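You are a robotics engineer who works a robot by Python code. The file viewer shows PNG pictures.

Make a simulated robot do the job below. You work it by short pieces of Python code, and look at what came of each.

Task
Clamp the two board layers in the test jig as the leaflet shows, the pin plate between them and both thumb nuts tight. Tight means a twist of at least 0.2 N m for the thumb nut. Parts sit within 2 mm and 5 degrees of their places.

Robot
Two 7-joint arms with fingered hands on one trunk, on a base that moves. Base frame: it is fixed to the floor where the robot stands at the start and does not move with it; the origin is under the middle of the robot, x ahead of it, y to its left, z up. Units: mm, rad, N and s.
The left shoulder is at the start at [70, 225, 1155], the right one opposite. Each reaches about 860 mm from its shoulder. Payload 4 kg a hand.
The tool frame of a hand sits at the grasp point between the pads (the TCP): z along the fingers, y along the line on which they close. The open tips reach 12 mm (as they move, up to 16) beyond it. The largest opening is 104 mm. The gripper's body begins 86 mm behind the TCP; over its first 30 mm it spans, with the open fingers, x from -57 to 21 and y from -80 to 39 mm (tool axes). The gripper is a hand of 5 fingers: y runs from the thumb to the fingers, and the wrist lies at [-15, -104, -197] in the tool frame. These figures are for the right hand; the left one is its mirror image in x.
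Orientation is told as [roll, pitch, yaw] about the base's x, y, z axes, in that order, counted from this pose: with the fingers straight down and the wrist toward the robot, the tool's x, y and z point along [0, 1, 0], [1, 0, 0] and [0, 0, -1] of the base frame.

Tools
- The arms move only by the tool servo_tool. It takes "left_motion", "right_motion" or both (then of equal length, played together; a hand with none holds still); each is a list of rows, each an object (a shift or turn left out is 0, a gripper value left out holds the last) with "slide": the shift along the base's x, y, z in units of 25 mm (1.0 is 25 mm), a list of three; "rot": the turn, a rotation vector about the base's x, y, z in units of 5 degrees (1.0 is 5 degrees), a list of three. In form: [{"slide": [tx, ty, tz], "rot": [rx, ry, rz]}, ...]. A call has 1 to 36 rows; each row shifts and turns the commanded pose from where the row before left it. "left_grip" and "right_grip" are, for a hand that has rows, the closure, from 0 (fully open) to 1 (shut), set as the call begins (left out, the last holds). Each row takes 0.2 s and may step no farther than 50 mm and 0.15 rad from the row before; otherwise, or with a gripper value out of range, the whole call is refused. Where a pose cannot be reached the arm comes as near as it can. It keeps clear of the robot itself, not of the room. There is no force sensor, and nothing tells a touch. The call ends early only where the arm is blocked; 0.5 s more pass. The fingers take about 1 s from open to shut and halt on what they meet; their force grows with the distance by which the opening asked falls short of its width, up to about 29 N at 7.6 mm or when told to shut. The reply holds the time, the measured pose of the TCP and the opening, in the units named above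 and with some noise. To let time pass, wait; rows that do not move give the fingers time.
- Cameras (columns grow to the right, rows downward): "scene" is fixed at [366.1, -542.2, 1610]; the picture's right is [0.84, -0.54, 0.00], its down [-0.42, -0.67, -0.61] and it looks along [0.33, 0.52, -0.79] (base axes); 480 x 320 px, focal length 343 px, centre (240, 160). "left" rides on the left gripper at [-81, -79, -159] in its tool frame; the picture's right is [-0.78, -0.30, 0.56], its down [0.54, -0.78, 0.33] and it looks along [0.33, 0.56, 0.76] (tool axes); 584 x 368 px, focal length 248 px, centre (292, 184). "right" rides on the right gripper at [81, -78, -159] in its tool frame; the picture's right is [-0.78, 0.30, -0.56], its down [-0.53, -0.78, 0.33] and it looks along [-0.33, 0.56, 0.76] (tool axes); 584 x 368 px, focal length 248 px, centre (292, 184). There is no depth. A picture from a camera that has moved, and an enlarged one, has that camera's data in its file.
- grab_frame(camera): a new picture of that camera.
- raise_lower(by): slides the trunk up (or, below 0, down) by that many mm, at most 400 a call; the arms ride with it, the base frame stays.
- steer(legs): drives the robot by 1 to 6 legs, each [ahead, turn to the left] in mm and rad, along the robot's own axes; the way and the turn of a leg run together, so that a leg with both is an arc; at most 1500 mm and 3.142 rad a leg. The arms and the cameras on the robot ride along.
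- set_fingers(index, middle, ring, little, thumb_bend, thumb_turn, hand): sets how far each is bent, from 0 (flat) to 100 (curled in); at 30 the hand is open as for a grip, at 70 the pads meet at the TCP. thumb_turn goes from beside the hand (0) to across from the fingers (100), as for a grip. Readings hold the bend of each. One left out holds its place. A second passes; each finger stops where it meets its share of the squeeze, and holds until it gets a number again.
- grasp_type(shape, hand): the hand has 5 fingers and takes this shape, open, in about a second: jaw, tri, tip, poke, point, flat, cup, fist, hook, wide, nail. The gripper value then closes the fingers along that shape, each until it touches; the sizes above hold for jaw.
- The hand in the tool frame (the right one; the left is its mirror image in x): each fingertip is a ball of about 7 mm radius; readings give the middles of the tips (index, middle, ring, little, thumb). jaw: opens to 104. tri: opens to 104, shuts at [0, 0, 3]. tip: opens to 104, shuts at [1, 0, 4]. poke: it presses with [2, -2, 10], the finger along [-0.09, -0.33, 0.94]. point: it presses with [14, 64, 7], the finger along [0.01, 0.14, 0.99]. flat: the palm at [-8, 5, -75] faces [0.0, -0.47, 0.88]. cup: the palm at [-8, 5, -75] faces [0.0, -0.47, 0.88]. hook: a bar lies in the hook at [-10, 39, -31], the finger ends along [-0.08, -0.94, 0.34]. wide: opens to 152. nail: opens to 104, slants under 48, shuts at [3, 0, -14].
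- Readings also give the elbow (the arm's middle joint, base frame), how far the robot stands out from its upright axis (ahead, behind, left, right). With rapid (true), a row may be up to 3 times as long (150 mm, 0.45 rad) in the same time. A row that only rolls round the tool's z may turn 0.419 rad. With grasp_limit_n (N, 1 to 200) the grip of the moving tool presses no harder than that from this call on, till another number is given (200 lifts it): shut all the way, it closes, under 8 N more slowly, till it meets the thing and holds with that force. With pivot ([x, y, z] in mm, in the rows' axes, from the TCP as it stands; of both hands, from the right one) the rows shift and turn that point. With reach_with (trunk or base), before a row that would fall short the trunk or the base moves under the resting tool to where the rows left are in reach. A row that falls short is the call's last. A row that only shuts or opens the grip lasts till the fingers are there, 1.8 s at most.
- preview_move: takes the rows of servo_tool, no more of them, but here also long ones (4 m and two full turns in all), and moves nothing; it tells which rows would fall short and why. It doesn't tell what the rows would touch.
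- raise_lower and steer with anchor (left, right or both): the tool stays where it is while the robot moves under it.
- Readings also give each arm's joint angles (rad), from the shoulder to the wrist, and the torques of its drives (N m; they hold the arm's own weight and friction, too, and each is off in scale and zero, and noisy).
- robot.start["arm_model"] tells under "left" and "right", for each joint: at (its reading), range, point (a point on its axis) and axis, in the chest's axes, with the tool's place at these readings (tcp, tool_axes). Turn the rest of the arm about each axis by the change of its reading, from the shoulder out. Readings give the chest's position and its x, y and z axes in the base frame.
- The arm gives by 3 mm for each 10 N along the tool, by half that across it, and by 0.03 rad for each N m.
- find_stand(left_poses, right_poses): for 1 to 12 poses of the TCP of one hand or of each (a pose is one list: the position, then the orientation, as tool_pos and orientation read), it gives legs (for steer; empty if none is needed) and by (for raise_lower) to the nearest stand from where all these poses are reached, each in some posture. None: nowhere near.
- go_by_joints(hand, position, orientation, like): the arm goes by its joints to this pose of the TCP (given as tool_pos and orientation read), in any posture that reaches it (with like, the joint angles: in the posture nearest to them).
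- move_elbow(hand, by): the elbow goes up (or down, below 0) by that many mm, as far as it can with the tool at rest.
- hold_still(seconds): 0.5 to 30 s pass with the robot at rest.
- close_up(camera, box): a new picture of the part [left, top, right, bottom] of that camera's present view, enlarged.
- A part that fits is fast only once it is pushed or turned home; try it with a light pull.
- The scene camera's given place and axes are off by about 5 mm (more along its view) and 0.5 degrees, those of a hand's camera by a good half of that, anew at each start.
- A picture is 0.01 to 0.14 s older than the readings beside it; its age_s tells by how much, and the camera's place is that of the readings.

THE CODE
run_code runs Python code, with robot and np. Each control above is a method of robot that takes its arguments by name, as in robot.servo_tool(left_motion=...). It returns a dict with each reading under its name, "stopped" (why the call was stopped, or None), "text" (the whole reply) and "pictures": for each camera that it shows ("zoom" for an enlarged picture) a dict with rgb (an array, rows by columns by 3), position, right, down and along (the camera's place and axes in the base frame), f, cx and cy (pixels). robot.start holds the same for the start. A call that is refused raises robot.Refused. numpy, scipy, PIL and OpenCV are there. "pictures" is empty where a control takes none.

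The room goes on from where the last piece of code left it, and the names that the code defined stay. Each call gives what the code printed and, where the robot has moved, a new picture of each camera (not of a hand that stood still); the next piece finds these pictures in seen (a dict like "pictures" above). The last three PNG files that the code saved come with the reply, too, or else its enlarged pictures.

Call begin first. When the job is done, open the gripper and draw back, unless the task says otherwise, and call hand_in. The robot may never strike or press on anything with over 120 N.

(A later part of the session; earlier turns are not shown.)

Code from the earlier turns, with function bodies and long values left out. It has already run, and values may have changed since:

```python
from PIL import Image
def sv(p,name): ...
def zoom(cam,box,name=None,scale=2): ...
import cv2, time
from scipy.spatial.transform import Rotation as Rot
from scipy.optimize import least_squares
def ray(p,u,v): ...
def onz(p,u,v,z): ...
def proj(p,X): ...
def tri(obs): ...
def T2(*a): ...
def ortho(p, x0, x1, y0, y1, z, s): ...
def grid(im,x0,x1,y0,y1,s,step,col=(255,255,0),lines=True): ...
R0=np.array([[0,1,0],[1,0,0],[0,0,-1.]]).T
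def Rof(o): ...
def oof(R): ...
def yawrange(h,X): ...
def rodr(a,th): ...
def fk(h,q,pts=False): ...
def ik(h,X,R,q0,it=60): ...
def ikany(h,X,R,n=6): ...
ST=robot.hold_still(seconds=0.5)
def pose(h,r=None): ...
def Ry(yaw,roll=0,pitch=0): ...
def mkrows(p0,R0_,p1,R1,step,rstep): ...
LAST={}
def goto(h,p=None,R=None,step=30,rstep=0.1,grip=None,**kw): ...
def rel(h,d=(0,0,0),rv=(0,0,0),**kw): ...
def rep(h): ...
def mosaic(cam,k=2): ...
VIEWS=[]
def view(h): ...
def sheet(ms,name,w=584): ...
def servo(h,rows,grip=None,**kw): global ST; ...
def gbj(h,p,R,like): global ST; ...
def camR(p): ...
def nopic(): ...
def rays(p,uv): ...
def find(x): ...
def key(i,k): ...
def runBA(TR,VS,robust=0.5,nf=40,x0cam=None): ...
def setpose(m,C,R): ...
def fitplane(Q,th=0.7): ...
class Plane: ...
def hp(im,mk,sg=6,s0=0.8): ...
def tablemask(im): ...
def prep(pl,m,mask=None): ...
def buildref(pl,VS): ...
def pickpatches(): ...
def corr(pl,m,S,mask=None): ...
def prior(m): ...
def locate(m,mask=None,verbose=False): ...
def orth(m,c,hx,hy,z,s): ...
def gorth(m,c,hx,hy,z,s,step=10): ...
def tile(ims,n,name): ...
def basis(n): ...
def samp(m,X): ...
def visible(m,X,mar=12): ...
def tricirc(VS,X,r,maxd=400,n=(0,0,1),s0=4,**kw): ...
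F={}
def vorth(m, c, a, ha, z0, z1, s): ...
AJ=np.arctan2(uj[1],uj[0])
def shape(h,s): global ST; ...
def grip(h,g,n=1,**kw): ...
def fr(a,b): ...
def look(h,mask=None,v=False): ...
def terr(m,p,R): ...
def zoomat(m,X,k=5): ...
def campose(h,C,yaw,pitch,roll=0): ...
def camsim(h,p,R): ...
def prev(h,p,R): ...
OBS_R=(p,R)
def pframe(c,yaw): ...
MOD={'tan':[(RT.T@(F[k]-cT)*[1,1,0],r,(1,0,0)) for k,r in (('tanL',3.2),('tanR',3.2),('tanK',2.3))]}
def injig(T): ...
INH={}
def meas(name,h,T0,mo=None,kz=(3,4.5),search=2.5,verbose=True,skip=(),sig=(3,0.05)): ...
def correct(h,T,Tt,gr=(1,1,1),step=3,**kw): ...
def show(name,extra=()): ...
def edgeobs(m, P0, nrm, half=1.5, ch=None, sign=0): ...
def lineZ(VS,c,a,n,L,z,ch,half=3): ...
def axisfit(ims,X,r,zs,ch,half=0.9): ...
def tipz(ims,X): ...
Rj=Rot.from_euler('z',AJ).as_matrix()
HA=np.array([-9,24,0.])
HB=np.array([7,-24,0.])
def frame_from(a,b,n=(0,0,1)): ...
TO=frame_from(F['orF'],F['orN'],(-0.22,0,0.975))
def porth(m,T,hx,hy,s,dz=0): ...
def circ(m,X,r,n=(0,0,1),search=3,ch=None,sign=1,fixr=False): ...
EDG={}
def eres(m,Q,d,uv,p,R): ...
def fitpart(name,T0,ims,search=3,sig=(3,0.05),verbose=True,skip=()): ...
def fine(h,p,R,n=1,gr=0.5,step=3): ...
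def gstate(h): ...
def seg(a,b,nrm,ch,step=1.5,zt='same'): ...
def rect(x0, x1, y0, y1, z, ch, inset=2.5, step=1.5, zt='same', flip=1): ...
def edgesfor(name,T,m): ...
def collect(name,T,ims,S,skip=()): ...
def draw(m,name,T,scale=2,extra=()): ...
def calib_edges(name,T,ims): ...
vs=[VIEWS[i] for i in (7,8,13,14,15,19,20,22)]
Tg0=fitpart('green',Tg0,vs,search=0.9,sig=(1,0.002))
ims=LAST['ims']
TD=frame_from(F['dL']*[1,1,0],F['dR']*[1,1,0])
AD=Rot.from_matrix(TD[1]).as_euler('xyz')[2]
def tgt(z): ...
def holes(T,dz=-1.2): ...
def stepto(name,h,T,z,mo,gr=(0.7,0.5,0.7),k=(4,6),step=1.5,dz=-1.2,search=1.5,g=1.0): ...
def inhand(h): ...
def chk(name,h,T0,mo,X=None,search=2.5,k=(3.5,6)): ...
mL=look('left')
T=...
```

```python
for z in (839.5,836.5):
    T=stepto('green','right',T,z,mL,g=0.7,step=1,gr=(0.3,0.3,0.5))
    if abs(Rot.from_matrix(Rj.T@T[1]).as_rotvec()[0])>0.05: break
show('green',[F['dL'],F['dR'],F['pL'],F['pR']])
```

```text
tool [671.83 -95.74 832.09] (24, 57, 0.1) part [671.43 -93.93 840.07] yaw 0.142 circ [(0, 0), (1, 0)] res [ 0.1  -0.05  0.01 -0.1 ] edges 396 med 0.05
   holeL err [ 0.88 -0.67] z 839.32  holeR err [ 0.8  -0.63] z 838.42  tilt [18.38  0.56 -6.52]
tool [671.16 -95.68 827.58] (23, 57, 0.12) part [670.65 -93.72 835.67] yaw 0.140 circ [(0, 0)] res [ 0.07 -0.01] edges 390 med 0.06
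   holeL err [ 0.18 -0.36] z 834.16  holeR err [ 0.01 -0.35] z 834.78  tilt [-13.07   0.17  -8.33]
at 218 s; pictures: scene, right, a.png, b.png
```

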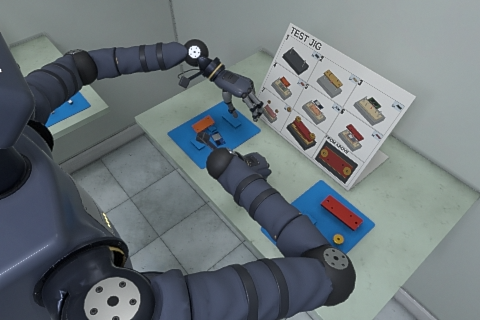

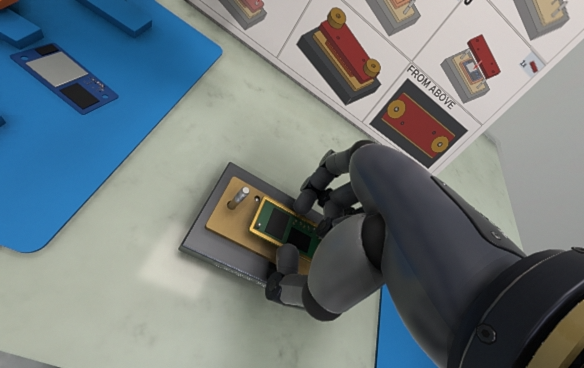

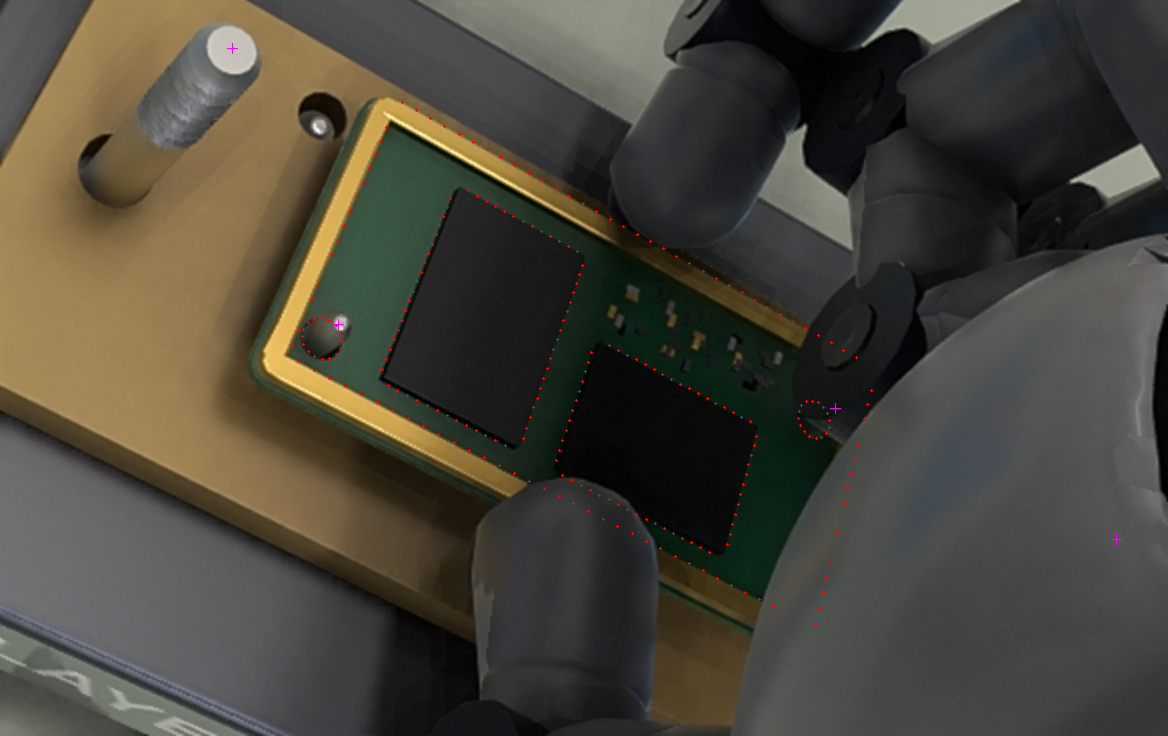

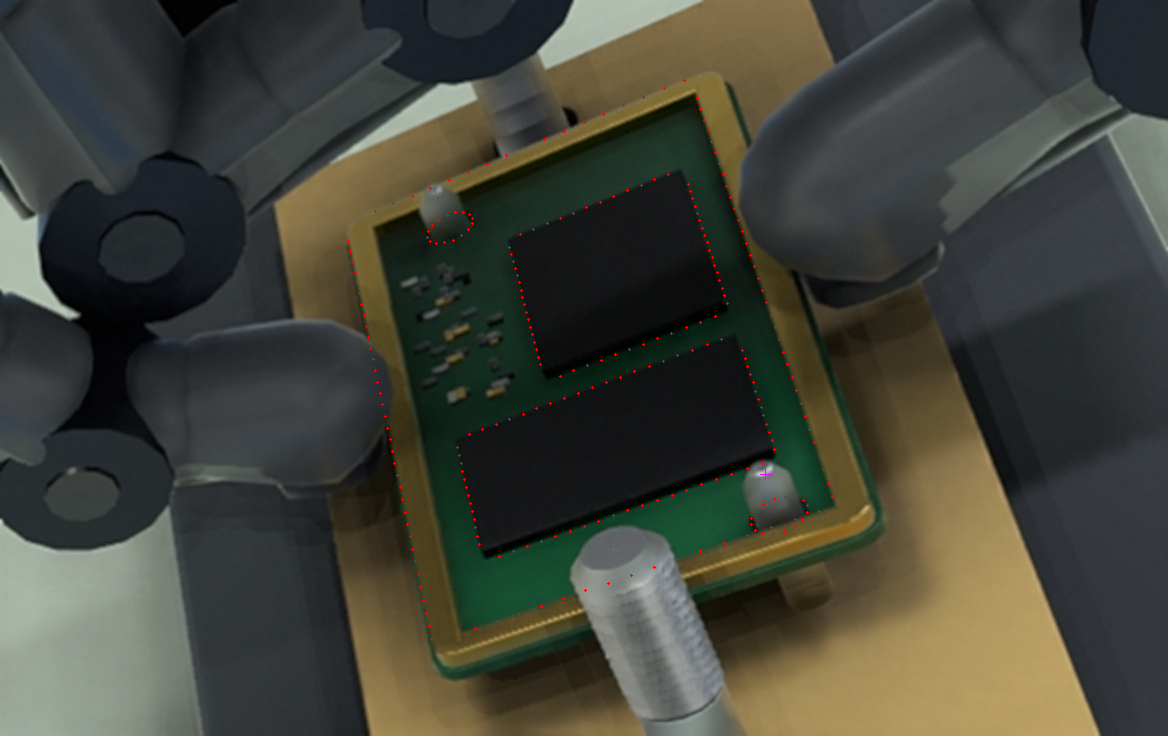

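```python
for dz in (-3,-3):
    rel('right',[0,0.1,dz],step=1);T=chk('green','right',inhand('right'),mL,search=1.5,k=(4,6));holes(T);gstate('right')
show('green',[F['dL'],F['dR'],F['pL'],F['pR']])
```

```text
tool [671.19 -94.89 824.5 ] (22, 57, 0.12) part [670.77 -93.   832.42] yaw 0.141 circ [(0, 0)] res [ 0.02 -0.06] edges 386 med 0.05
   holeL err [0.39 0.34] z 831.03  holeR err [0.26 0.35] z 831.40  tilt [-7.31 -1.06 -7.69]
w 24.7 idx [  3.2  19.1 -13.8] mid [ -8.8  -3.4 -56.6] th [  2.1 -21.6 -15.8] [71.0, 100.0, 100.0, 100.0, 50.0, 100.0] tq [16.96, -1.4, 8.41, 0.85, -0.62, 0.09, 0.15]
tool [670.6  -94.82 821.26] (25, 55, 0.13) part [670.21 -92.99 829.12] yaw 0.142 circ [(0, 0)] res [-0.01  0.01] edges 383 med 0.05
   holeL err [-0.17  0.43] z 827.87  holeR err [-0.28  0.45] z 827.96  tilt [-1.66 -0.66 -7.04]
w 24.7 idx [  3.2  19.1 -13.8] mid [ -8.8  -3.4 -56.6] th [  2.1 -21.6 -15.8] [71.0, 100.0, 100.0, 100.0, 50.0, 100.0] tq [17.03, -1.21, 8.58, 1.28, -0.52, 0.2, 0.18]
at 220 s; pictures: scene, right, a.png, b.png
```

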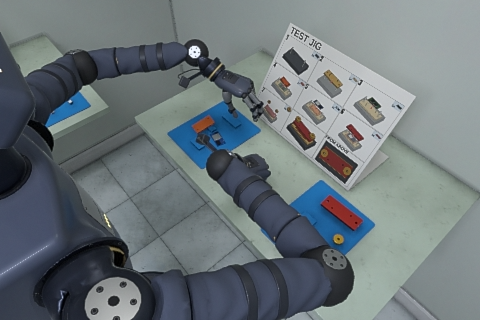

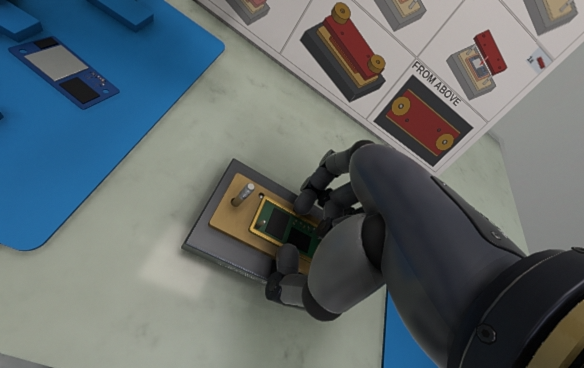

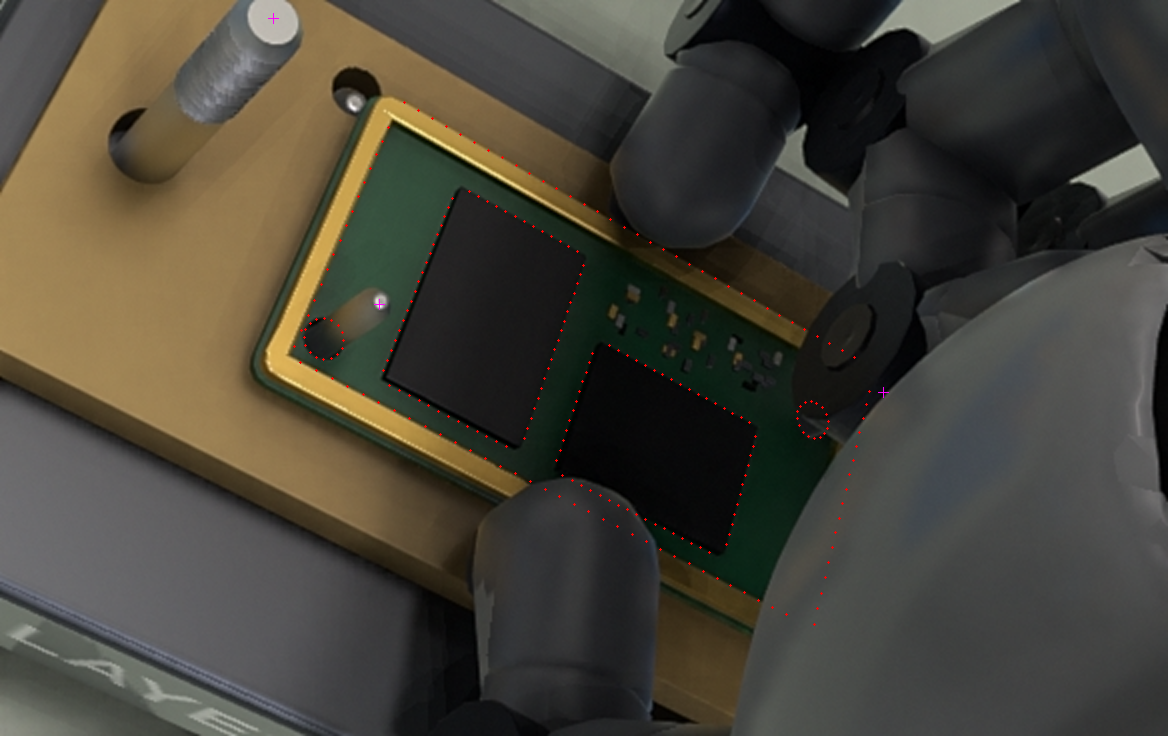

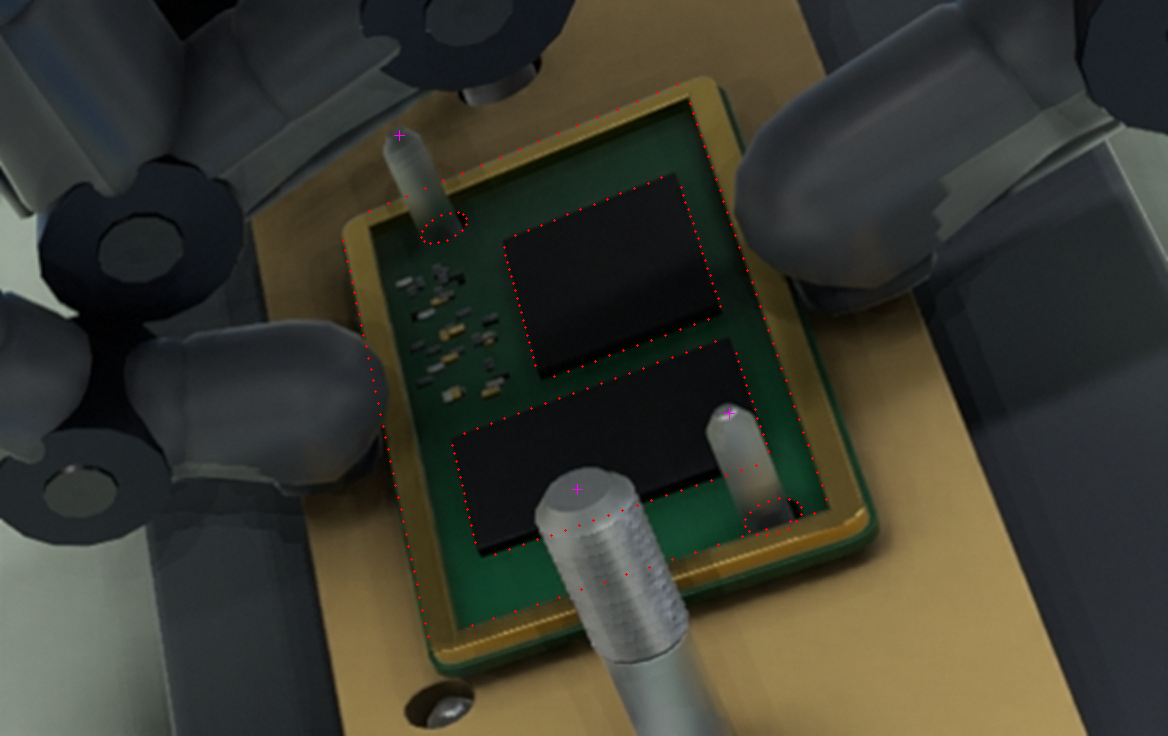

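```python
grip('right',0.63);gstate('right')
rel('right',[0,0,20],step=5);rel('right',[0,0,35],step=12)
T=chk('green','right',tgt(827.7),mL,search=1.5,k=(4.5,6));holes(T)
show('green',[F['dL'],F['dR'],F['pL'],F['pR']])
```

```text
w 37.7 idx [  2.1  25.9 -13.9] mid [ -9.7  -4.4 -48.6] th [  0.6 -27.1 -14. ] [65.0, 93.0, 96.0, 97.0, 44.0, 100.0] tq [17.48, -0.95, 8.41, 0.94, -0.59, 0.02, 0.17]
tool [670.37 -95.25 876.59] (34, 71, 0.08) part [670.37 -93.11 827.49] yaw 0.137 circ [(0, 0), (1, 1)] res [-0.02 -0.37  0.13  0.32] edges 390 med 0.09
   holeL err [0.08 0.34] z 826.43  holeR err [-0.25  0.29] z 826.16  tilt [  5.42   0.77 -11.53]
at 224 s; pictures: scene, right, a.png, b.png
```

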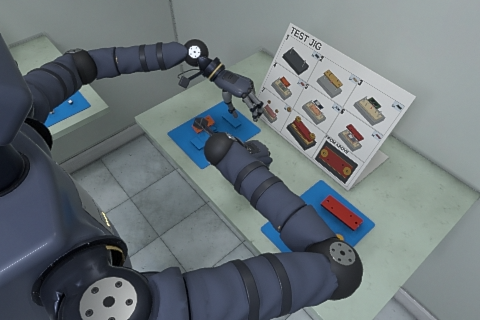

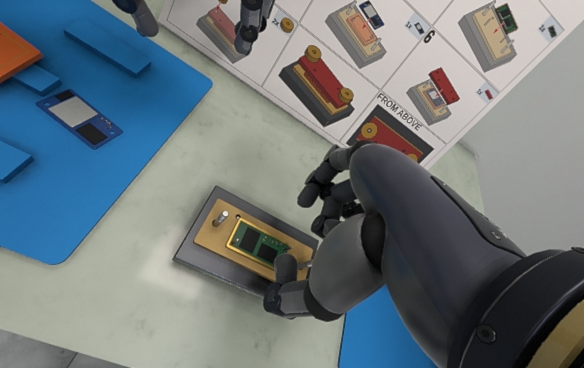

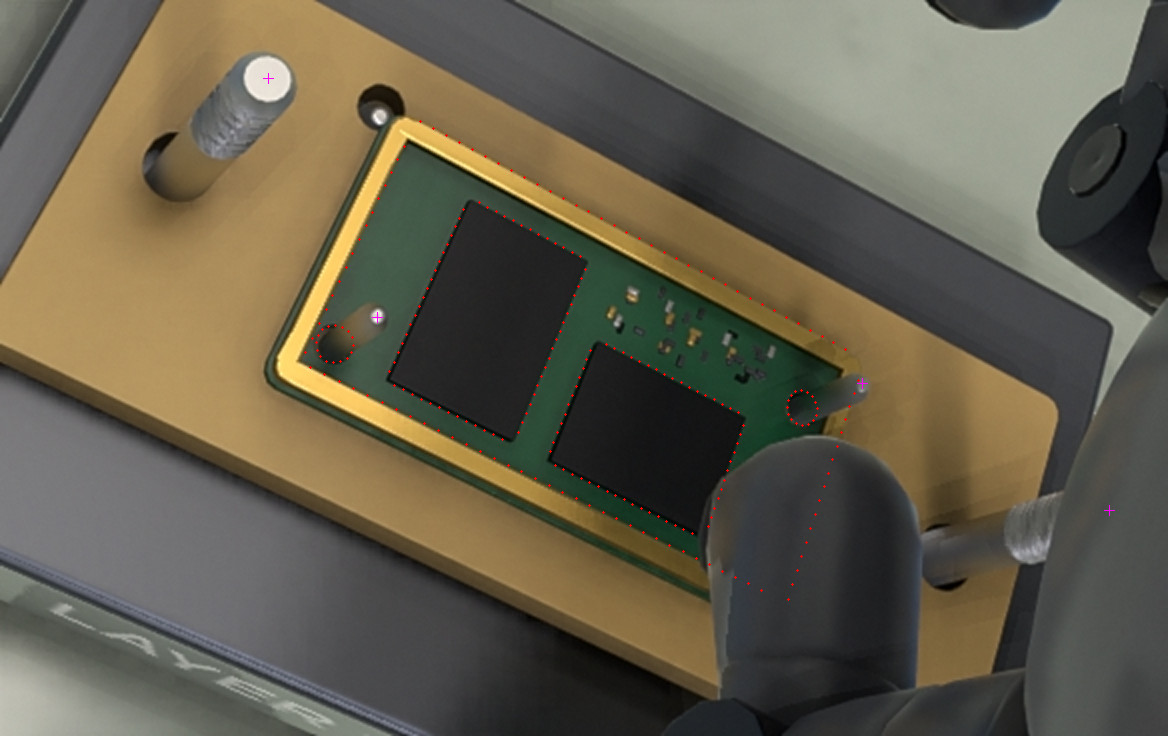

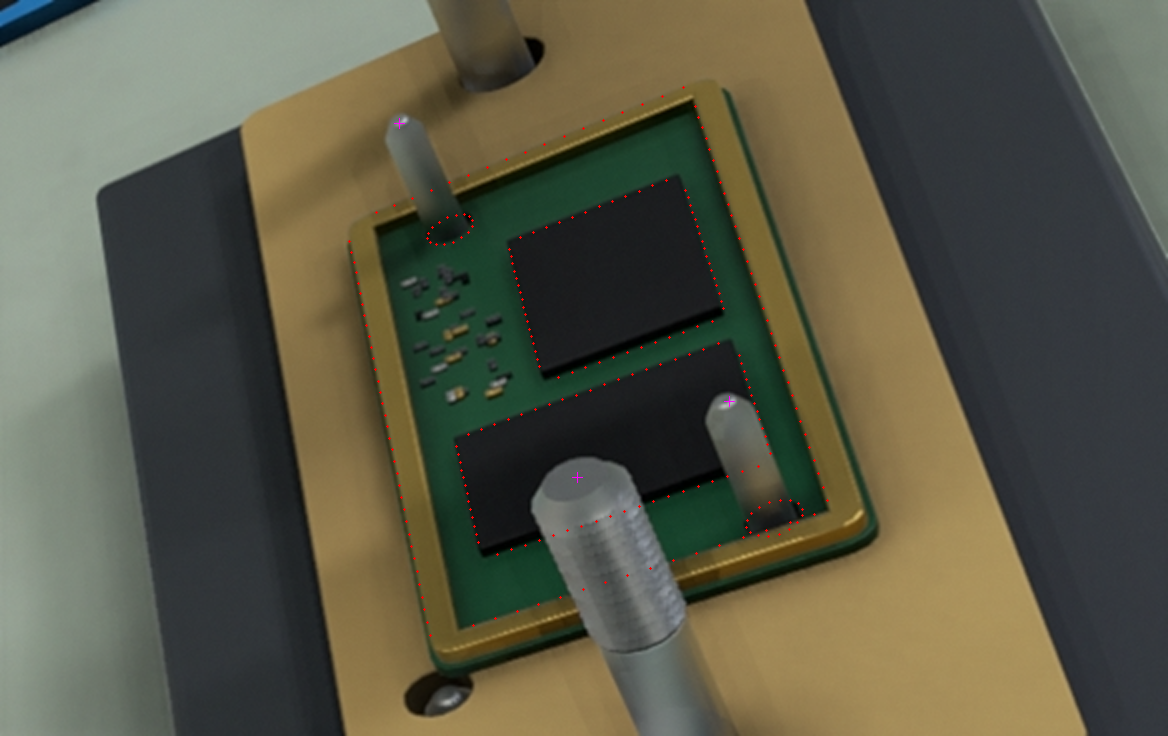

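```python
goto('right',[720,-220,915],Ry(0.7))
goto('right',*OBS_R);rep('right')
goto('left',[680,150,900],Ry(-1.4))
shape('left','tip');grip('left',0.5)
MOD['orange']=[(HA,1.75,(1,0,0)),(HB,1.75,(1,0,0))]
EDG['orange']=rect(-19,19,-33,33,0,(-1,0,0.5),inset=3,zt=None)
Ro=TO[1]@R0
print(oof(Ro))
goto('left',TO[0]+[-10,0,55],Ro);rep('left');gstate('left')
mL=look('left',v=True);zL=zoomat(mL,TO[0],4)
T=fitpart('orange',TO,[zL]+[VIEWS[i] for i in (3,4,5,17,18)],search=1.5);print(T[0]-TO[0],Rot.from_matrix(T[1]).as_euler('xyz'))
calib_edges('orange',T,[zL]+[VIEWS[i] for i in (3,4,5,17,18)])
Image.fromarray(draw(zL,'orange',T)).save('a.png')
mR=look('right',v=True);zR=zoomat(mR,TO[0],6);Image.fromarray(draw(zR,'orange',T)).save('b.png')
Image.fromarray(vorth(zR,T[0]+19*T[1][:,0],[1,0,0],45,798,830,14)).save('c.png')
```

```text
right pos [ 804.7 -223.2  913.5] ori [0.004, -0.301, 1.296] err [0.29 4.54 2.3 ] [ 1.99  3.41 -2.82] w 37.5 q [ 1.24  0.85 -1.34  1.48  2.01 -0.78 -0.84]
[ 0.22  0.   -1.57]
left pos [656.2 171.5 871.7] ori [0.229, 0.005, -1.576] err [-2.3   2.74  0.96] [ 3.29 -4.54 -1.59] w 51.4 q [ 1.02  1.07 -1.1   1.65  1.88 -1.17 -1.39]
w 51.4 idx [-0.2 33.7  3.4] mid [  8.8  -4.2 -46.6] th [ -0.1 -33.9   3. ] [50.0, 93.0, 95.0, 96.0, 50.0, 100.0] tq [11.1, 5.43, 8.58, 2.82, 0.48, 0.51, 0.0]
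loc left (64, 49, 0.16) corr [ 0.16 -0.61 -0.12 -0.45  0.05 -0.38]
orange circ [(0, 0), (0, 1), (1, 0), (1, 1), (2, 0), (2, 1), (3, 0), (3, 1), (4, 0), (4, 1), (5, 1)] res [-0.26  0.01 -0.08  0.01 -0.11  0.04  0.01  0.04 -0.07  0.01 -0.08  0.08 -0.13  0.03 -0.03 -0.   -0.18 -0.59 -0.24 -0.29 -0.24 -0.37] edges 414 med 0.07
[-0.09 -0.01  0.34] [ 0.23  0.01 -1.57]
0 [1. 0.] 0.09:0.10 0.47:-0.01
1 [-1.  0.] 0.05:0.12 0.19:0.04 0.40:-0.03
2 [0. 1.] 0.01:0.20 0.16:0.09 0.19:0.14 0.19:0.17 0.21:0.04 0.54:-0.19
3 [ 0. -1.] 0.03:0.12 0.04:-0.02 0.04:0.07 0.07:0.10 0.23:0.01
[(0, 0, 1.81, [-0.11, -0.27]), (0, 1, 1.8, [-0.03, -0.07]), (1, 0, 1.65, [0.12, 0.01]), (1, 1, 1.68, [0.01, 0.03]), (2, 0, 1.63, [0.05, -0.05]), (2, 1, 1.58, [0.1, -0.02]), (3, 0, 1.64, [0.03, -0.11]), (3, 1, 1.61, [-0.0, -0.03]), (4, 0, 1.67, [0.55, 0.01]), (4, 1, 1.67, [0.24, 0.11]), (5, 1, 1.67, [0.29, 0.05])]
loc right (52, 79, 0.09) corr [ 0.24 -0.21 -0.55 -0.05 -0.1   0.94]
at 232 s; pictures: scene, right, left, a.png, b.png, c.png
```

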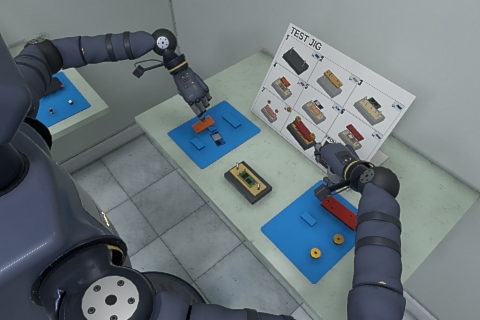

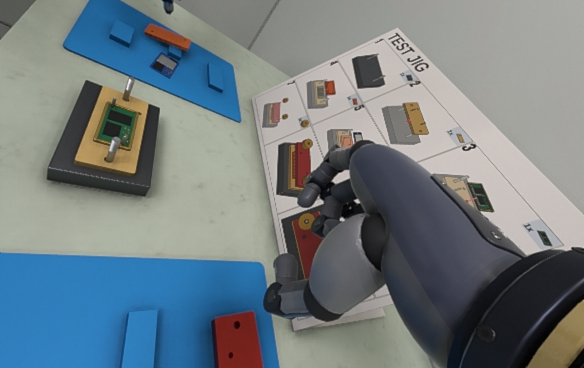

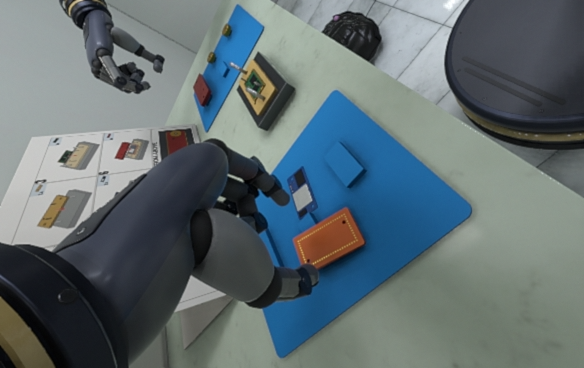

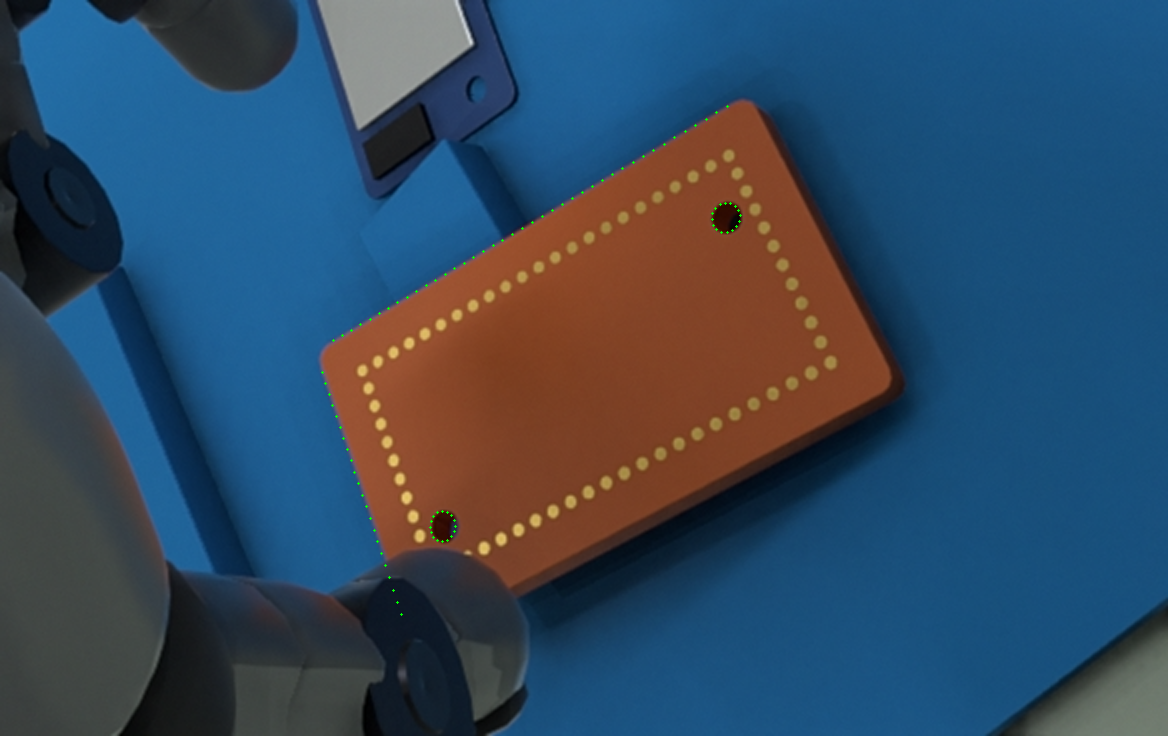

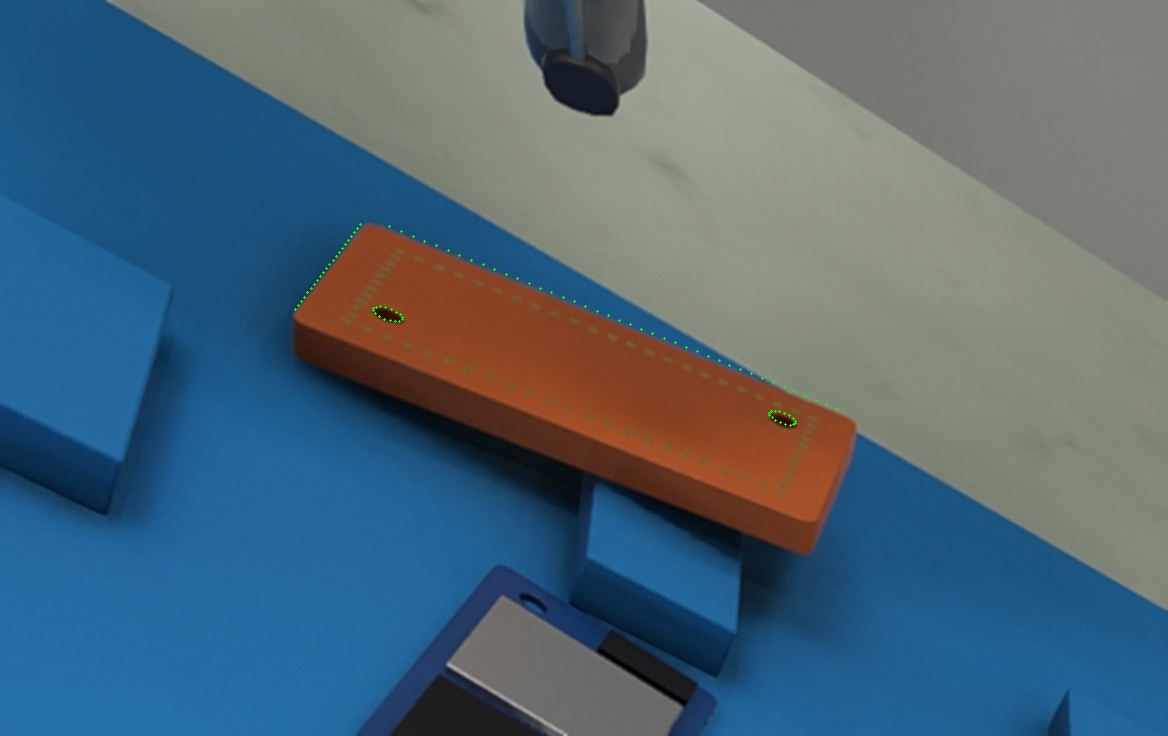

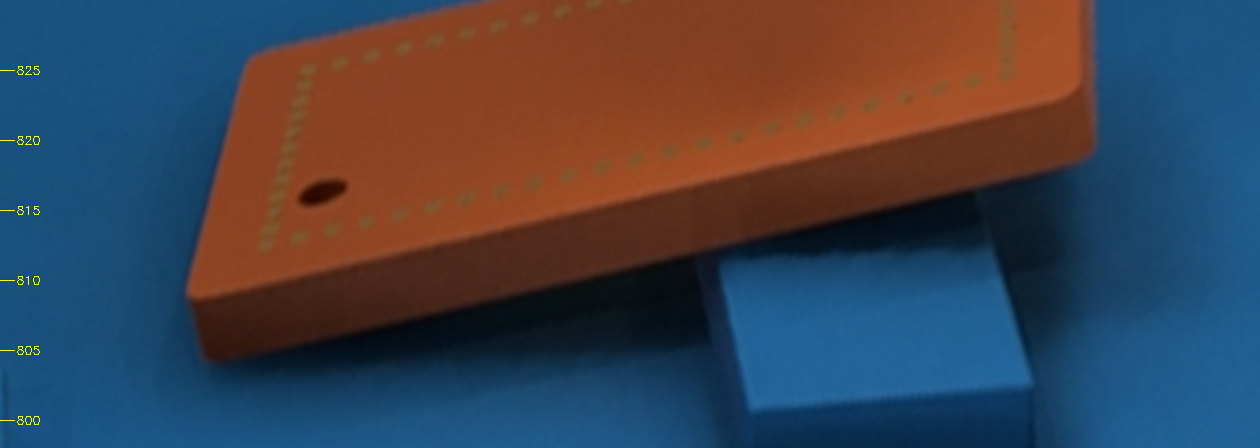

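```python
TO=(TO[0]+[0,0,0.15],T[1])
DOTS={'orange':np.array([[x,y,0] for x in (-13.5,13.5) for y in np.arange(-27.5,27.6,2.5)]+[[x,y,0] for y in (-27.5,27.5) for x in np.linspace(-13.5,13.5,12)[1:-1]])}
def dotobs(m,T,Q):
    out=[];g=np.arange(-1.2,1.21,0.1);GX,GY=np.meshgrid(g,g);disc=np.hypot(GX,GY)<1.2;ring=(np.hypot(GX,GY)>0.95)&disc
    for q in Q:
        X=T[0]+T[1]@q
        if not visible(m,X,8): continue
        for it in range(2):
            I=samp(m,X+GX[...,None]*T[1][:,0]+GY[...,None]*T[1][:,1])
            if I[ring][:,0].mean()<1.4*I[ring][:,2].mean(): break
            G=I[...,1];b=np.median(G[ring]);pk=G[disc].max()
            if pk<b*1.15 or pk-b<6: break
            W=np.maximum(G-(b+0.4*(pk-b)),0)*disc
            X=X+(W*GX).sum()/W.sum()*T[1][:,0]+(W*GY).sum()/W.sum()*T[1][:,1]
        else: out.append((m,q,proj(m,X)))
    return out
def fitpart(name,T0,ims,search=3,sig=(3,0.05),verbose=True,skip=()):
    p0,R0_=T0;x=np.zeros(6);T=T0
    for it,S in enumerate((search,min(search,1.2),0.6)):
        co,eo=collect(name,T,ims,S,skip)
        do=[dotobs(m,T,DOTS[name]) for m in ims] if name in DOTS and it>0 else []
        do=[(d[0][0],np.array([o[1] for o in d]),np.array([o[2] for o in d])) for d in do if len(d)]
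        def res(x):
            R=Rot.from_rotvec(x[3:]).as_matrix()@R0_;p=p0+x[:3]
            return np.concatenate([(proj(m,p+R@q)-uv)*np.linalg.norm(m['position']-p)/m['f']/0.07 for m,q,uv,*_ in co]+[eres(*e[:4],p,R)/0.2 for e in eo]+[((proj(m,p+Q@R.T)-uv)*np.linalg.norm(m['position']-p)/m['f']/0.2).ravel() for m,Q,uv in do]+[x[:3]/sig[0],x[3:]/sig[1]])
        s=least_squares(res,x,loss='soft_l1',f_scale=0.7,x_scale=[1,1,1,.02,.02,.02])
        s=least_squares(res,s.x,loss='cauchy',f_scale=1.0,x_scale=[1,1,1,.02,.02,.02]);x=s.x
        T=(p0+x[:3],Rot.from_rotvec(x[3:]).as_matrix()@R0_)
    LAST['fit']=(co,eo);ee=np.abs(s.fun[2*len(co):-6])*0.2
    LAST['q']='circ %s res %s edges %d med %.2f dots %s'%([(o[3],o[4]) for o in co],s.fun[:2*len(co)]*0.07,len(ee),np.median(ee) if len(ee) else 0,[len(d[1]) for d in do])
    if verbose: print(name,LAST['q'])
    return T
Ro=Rof([0.225,0,-1.57]);tp=np.array([665.2,168.8,816.5])
fine('left',tp+[-3,0,18],Ro,step=6)
T=chk('orange','left',TO,mR,search=1.5,k=(4,6))
assert np.linalg.norm(T[0]-TO[0])<1.5
fine('left',tp+[-1,0,5],Ro,step=3)
fine('left',tp,Ro,step=2);gstate('left')
T=chk('orange','left',TO,mR,search=1.5,k=(4,6));show('orange')
```

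```text
fine (49, 57, 0.15) remaining [ 0.49  0.88 -0.07] [-4.9   0.19  5.41]
tool [661.72 167.94 834.62] (45, 57, 0.14) part [668.13 168.94 816.21] yaw -1.576 circ [(0, 0), (0, 1), (1, 0), (1, 1)] res [-0.07  0.1   0.01 -0.04  0.03 -0.07  0.06 -0.09] edges 345 med 0.05 dots [66, 55]
fine (41, 61, 0.15) remaining [-0.98  0.49  0.56] [ 2.92 -5.55 -2.96]
fine (42, 63, 0.13) remaining [-0.29 -0.04 -0.32] [ 2.39 -5.06 -3.27]
w 51.4 idx [-0.2 33.7  3.4] mid [  8.8  -4.2 -46.6] th [ -0.1 -33.9   3. ] [50.0, 93.0, 95.0, 96.0, 50.0, 100.0] tq [10.65, 5.26, 8.66, 2.56, 0.53, 0.47, -0.01]
tool [665.45 168.84 816.81] (39, 63, 0.14) part [668.24 169.   816.18] yaw -1.576 circ [(0, 1), (1, 0), (1, 1)] res [-0.01 -0.04  0.03 -0.06  0.17 -0.05] edges 288 med 0.04 dots [54, 52]
at 236 s; pictures: scene, left, a.png, b.png
```

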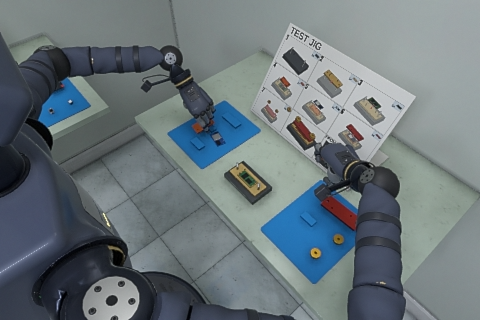

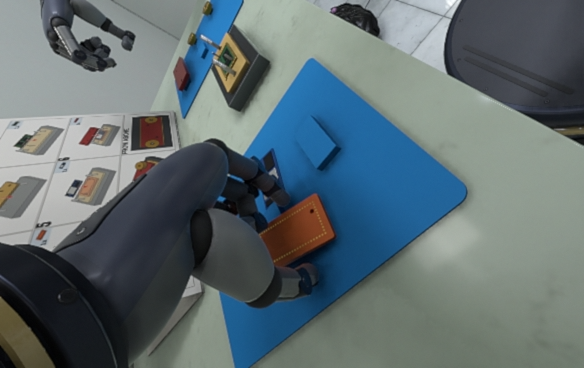

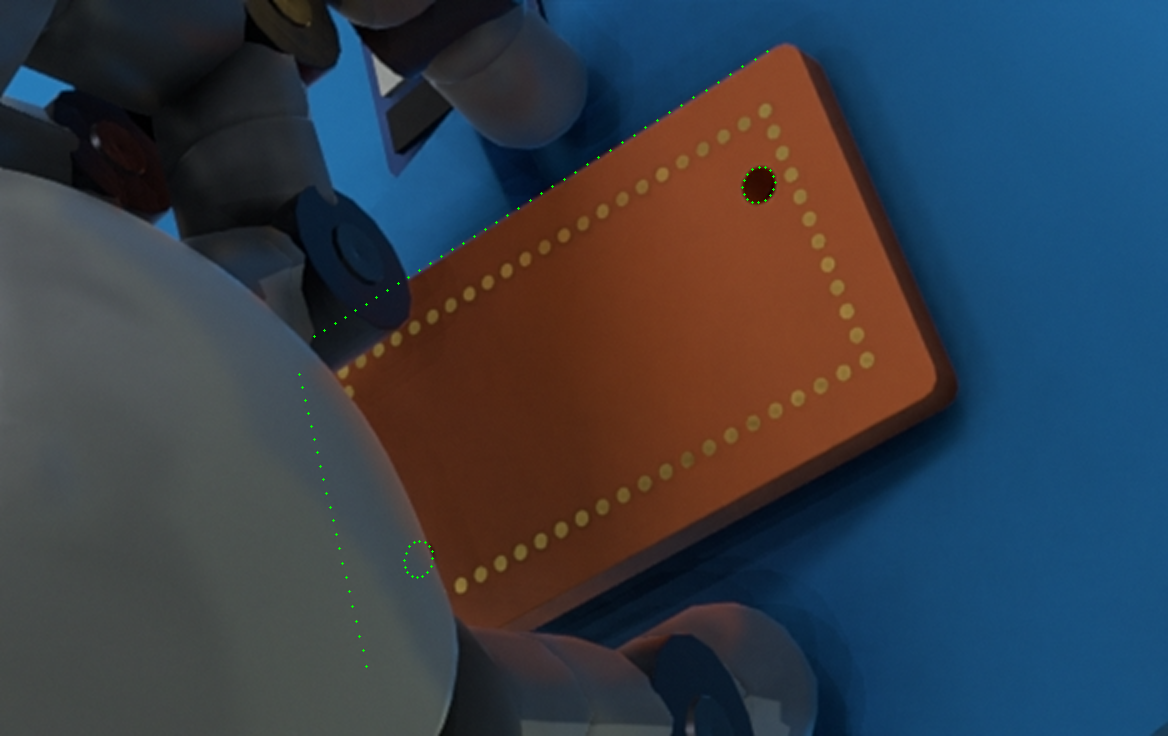

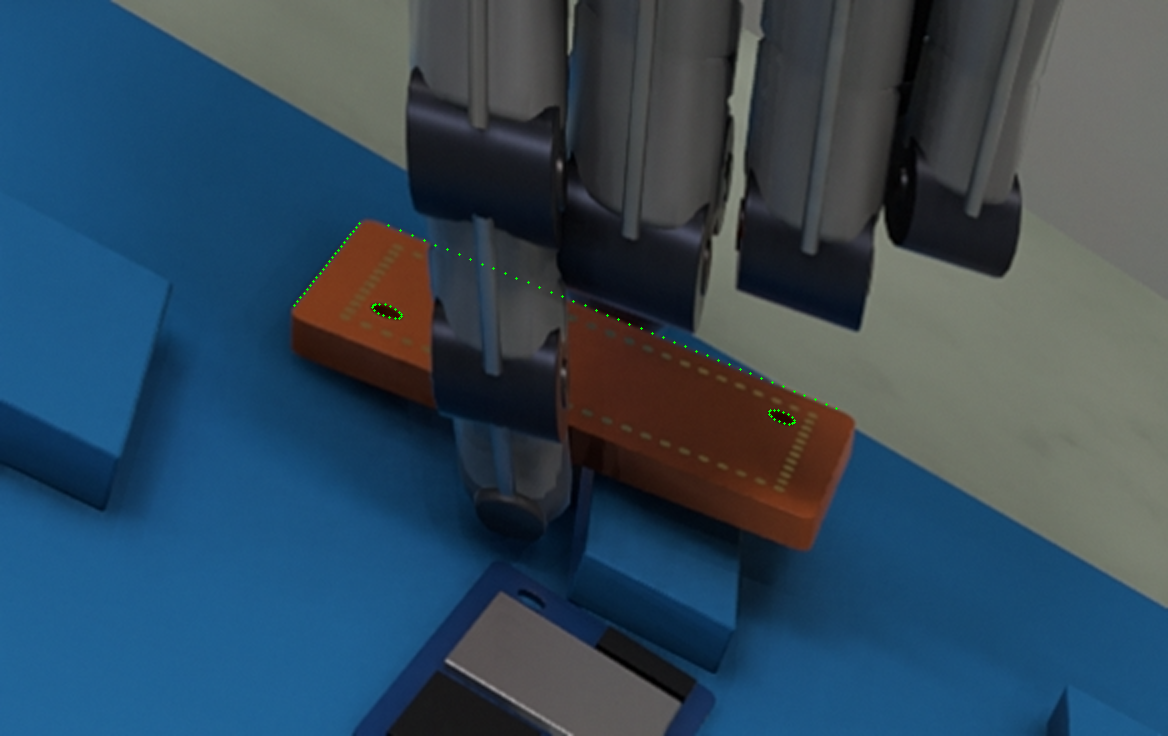

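```python
grip('left',1.0,grasp_limit_n=9);servo('left',[{'slide':[0,0,0]}]*4);gstate('left')
T=chk('orange','left',T,mR,search=2.5,k=(4,6));print(INH['left'])
rel('left',[-1,0,8],step=2);gstate('left')
T=chk('orange','left',inhand('left'),mR,search=2.5,k=(4,6));print(INH['left'])
rel('left',[0,0,17],step=4);gstate('left')
T=chk('orange','left',inhand('left'),mR,search=2.5,k=(4,6));print(INH['left']);show('orange')
```

```text
w 31.6 idx [-0.6 22.4  4.2] mid [  8.7  -2.6 -58.7] th [  0.7 -26.    2.9] [58.0, 100.0, 100.0, 100.0, 57.0, 100.0] tq [11.02, 5.95, 8.66, 2.93, 0.6, 0.43, 0.04]
tool [665.41 168.62 816.92] (42, 62, 0.15) part [668.49 169.69 816.33] yaw -1.571 circ [(0, 1), (1, 0), (1, 1)] res [-0.01 -0.07  0.07 -0.07  0.12 -0.09] edges 273 med 0.04 dots [49, 51]
(array([ 2.88, -1.06,  1.24]), array([[-0.  ,  1.  ,  0.02],
       [ 1.  ,  0.  , -0.01],
       [-0.01,  0.02, -1.  ]]))
w 31.5 idx [-0.6 22.4  4.2] mid [  8.7  -2.6 -58.7] th [  0.7 -26.    2.9] [58.0, 100.0, 100.0, 100.0, 57.0, 100.0] tq [10.27, 5.6, 9.15, 3.13, 0.68, 0.37, 0.05]
tool [664.34 169.56 824.15] (38, 61, 0.14) part [667.4  170.65 823.59] yaw -1.573 circ [(0, 1), (1, 0), (1, 1)] res [ 0.02 -0.07  0.   -0.12  0.14 -0.1 ] edges 268 med 0.06 dots [49, 51]
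(array([ 2.87, -1.08,  1.22]), array([[-0.  ,  1.  ,  0.02],
       [ 1.  ,  0.  , -0.01],
       [-0.01,  0.02, -1.  ]]))
w 31.5 idx [-0.6 22.4  4.2] mid [  8.7  -2.6 -58.7] th [  0.7 -26.    2.9] [58.0, 100.0, 100.0, 100.0, 57.0, 100.0] tq [11.12, 4.69, 8.83, 2.83, 0.53, 0.42, 0.08]
tool [664.41 168.65 841.15] (44, 55, 0.14) part [667.66 169.67 840.36] yaw -1.575 circ [(0, 1), (1, 0), (1, 1)] res [-0.04 -0.03  0.05  0.29  0.07 -0.05] edges 278 med 0.09 dots [48, 51]
(array([ 3.01, -1.  ,  1.47]), array([[-0.  ,  1.  ,  0.02],
       [ 1.  ,  0.  , -0.02],
       [-0.02,  0.02, -1.  ]]))
at 242 s; pictures: scene, left, a.png, b.png
```

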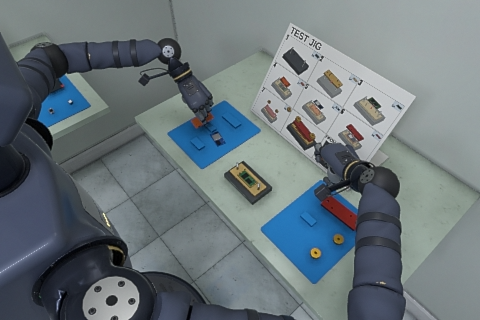

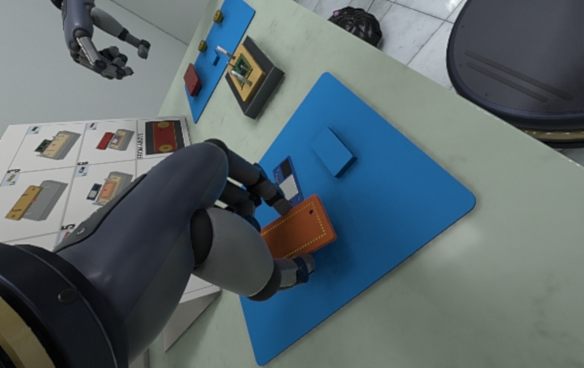

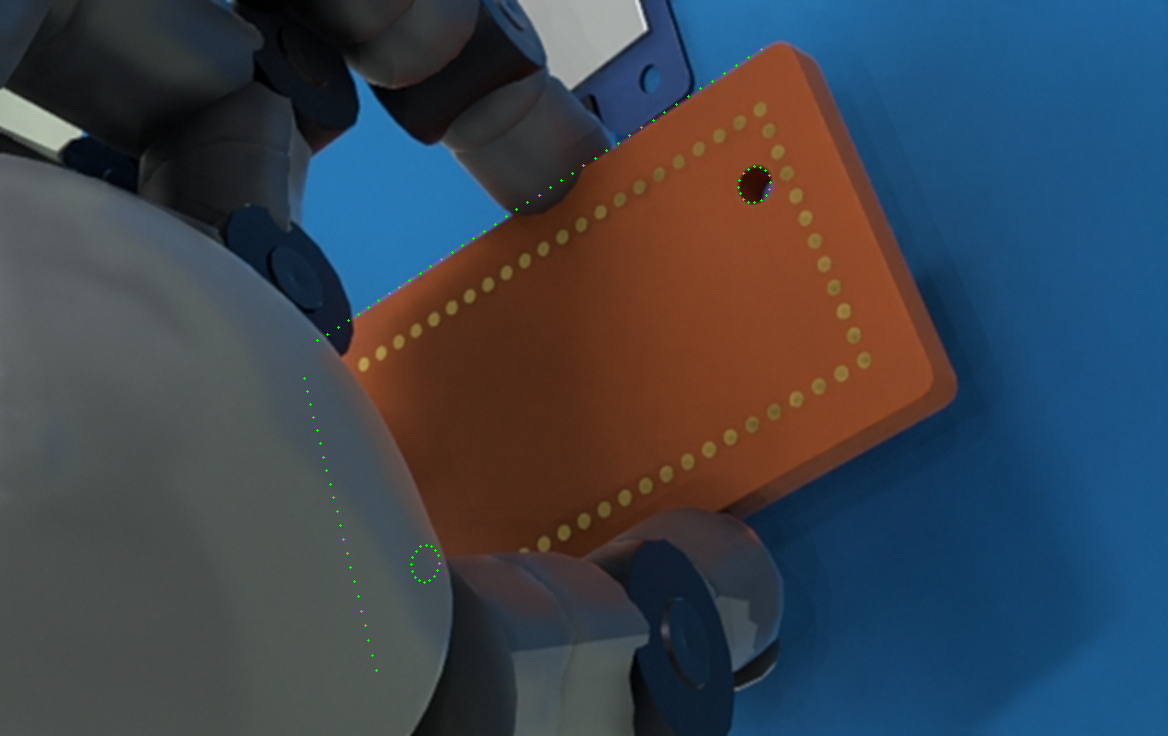

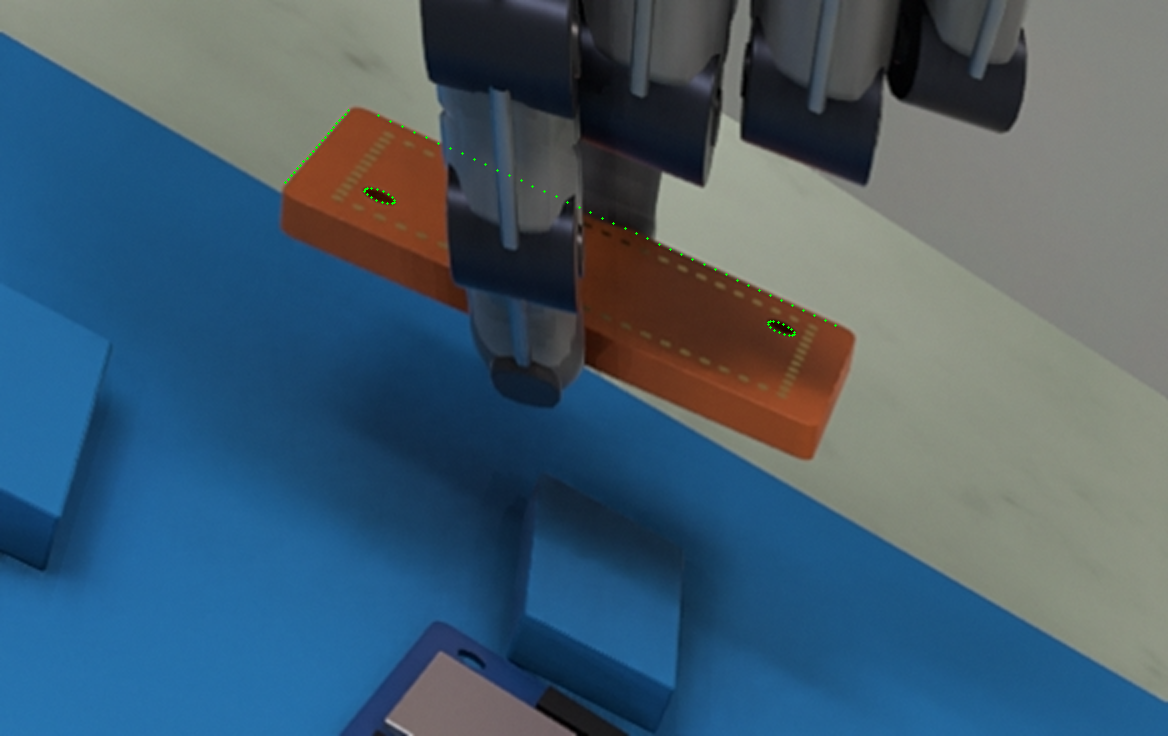

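```python
def toolfor(h,Tt):
    q,Rq=INH[h];R=Tt[1]@Rq.T;return Tt[0]-R@q,R
p,R=toolfor('left',tgt(882))
goto('left',[668,165,880],Ry(-1.3),step=10,rstep=0.06)
goto('left',[668,60,882],R,step=12,rstep=0.08)
goto('left',p,R,step=15);gstate('left')
mR=look('right',v=True)
T=chk('orange','left',inhand('left'),mR,search=2.5,k=(4,6));holes(T,-5)
T=stepto('orange','left',T,856,mR,gr=(1,1,1),step=5,dz=-5,search=2)
T=stepto('orange','left',T,851,mR,dz=-5)
show('orange',[F['dL'],F['dR'],F['pL'],F['pR']])
```

```text
w 31.8 idx [-0.6 22.4  4.2] mid [  8.7  -2.6 -58.7] th [  0.5 -25.2   3.4] [58.0, 100.0, 100.0, 100.0, 57.0, 100.0] tq [12.46, -0.13, 8.17, 3.27, -0.82, 0.32, -0.05]
loc right (42, 79, 0.11) corr [ 0.31 -0.37 -0.6  -0.   -0.03  0.83]
tool [670.23 -95.66 884.61] (27, 76, 0.07) part [669.09 -92.47 882.91] yaw 0.140 circ [(0, 1), (1, 0), (1, 1)] res [-0.07  0.01  0.04 -0.11  0.04 -0.17] edges 271 med 0.04 dots [36, 48]
   holeL err [-1.21  1.15] z 878.08  holeR err [-1.4   1.14] z 877.75  tilt [ 4.    8.92 -8.8 ]
tool [671.69 -96.6  855.59] (19, 64, 0.08) part [670.55 -93.46 854.04] yaw 0.139 circ [(0, 1), (1, 0), (1, 1)] res [-0.08 -0.01  0.06 -0.17  0.01 -0.01] edges 251 med 0.04 dots [38, 47]
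   holeL err [ 0.13 -0.06] z 849.11  holeR err [-0.1  -0.08] z 848.98  tilt [ 1.05  4.87 -9.49]
tool [671.34 -97.46 853.  ] (20, 63, 0.07) part [670.27 -94.26 851.4 ] yaw 0.139 circ [(0, 1), (1, 0), (1, 1)] res [-0.11 -0.03  0.07 -0.17 -0.    0.01] edges 253 med 0.04 dots [38, 47]
   holeL err [-0.27 -0.8 ] z 846.49  holeR err [-0.49 -0.82] z 846.32  tilt [ 2.13  4.31 -9.42]
at 253 s; pictures: scene, left, a.png, b.png
```

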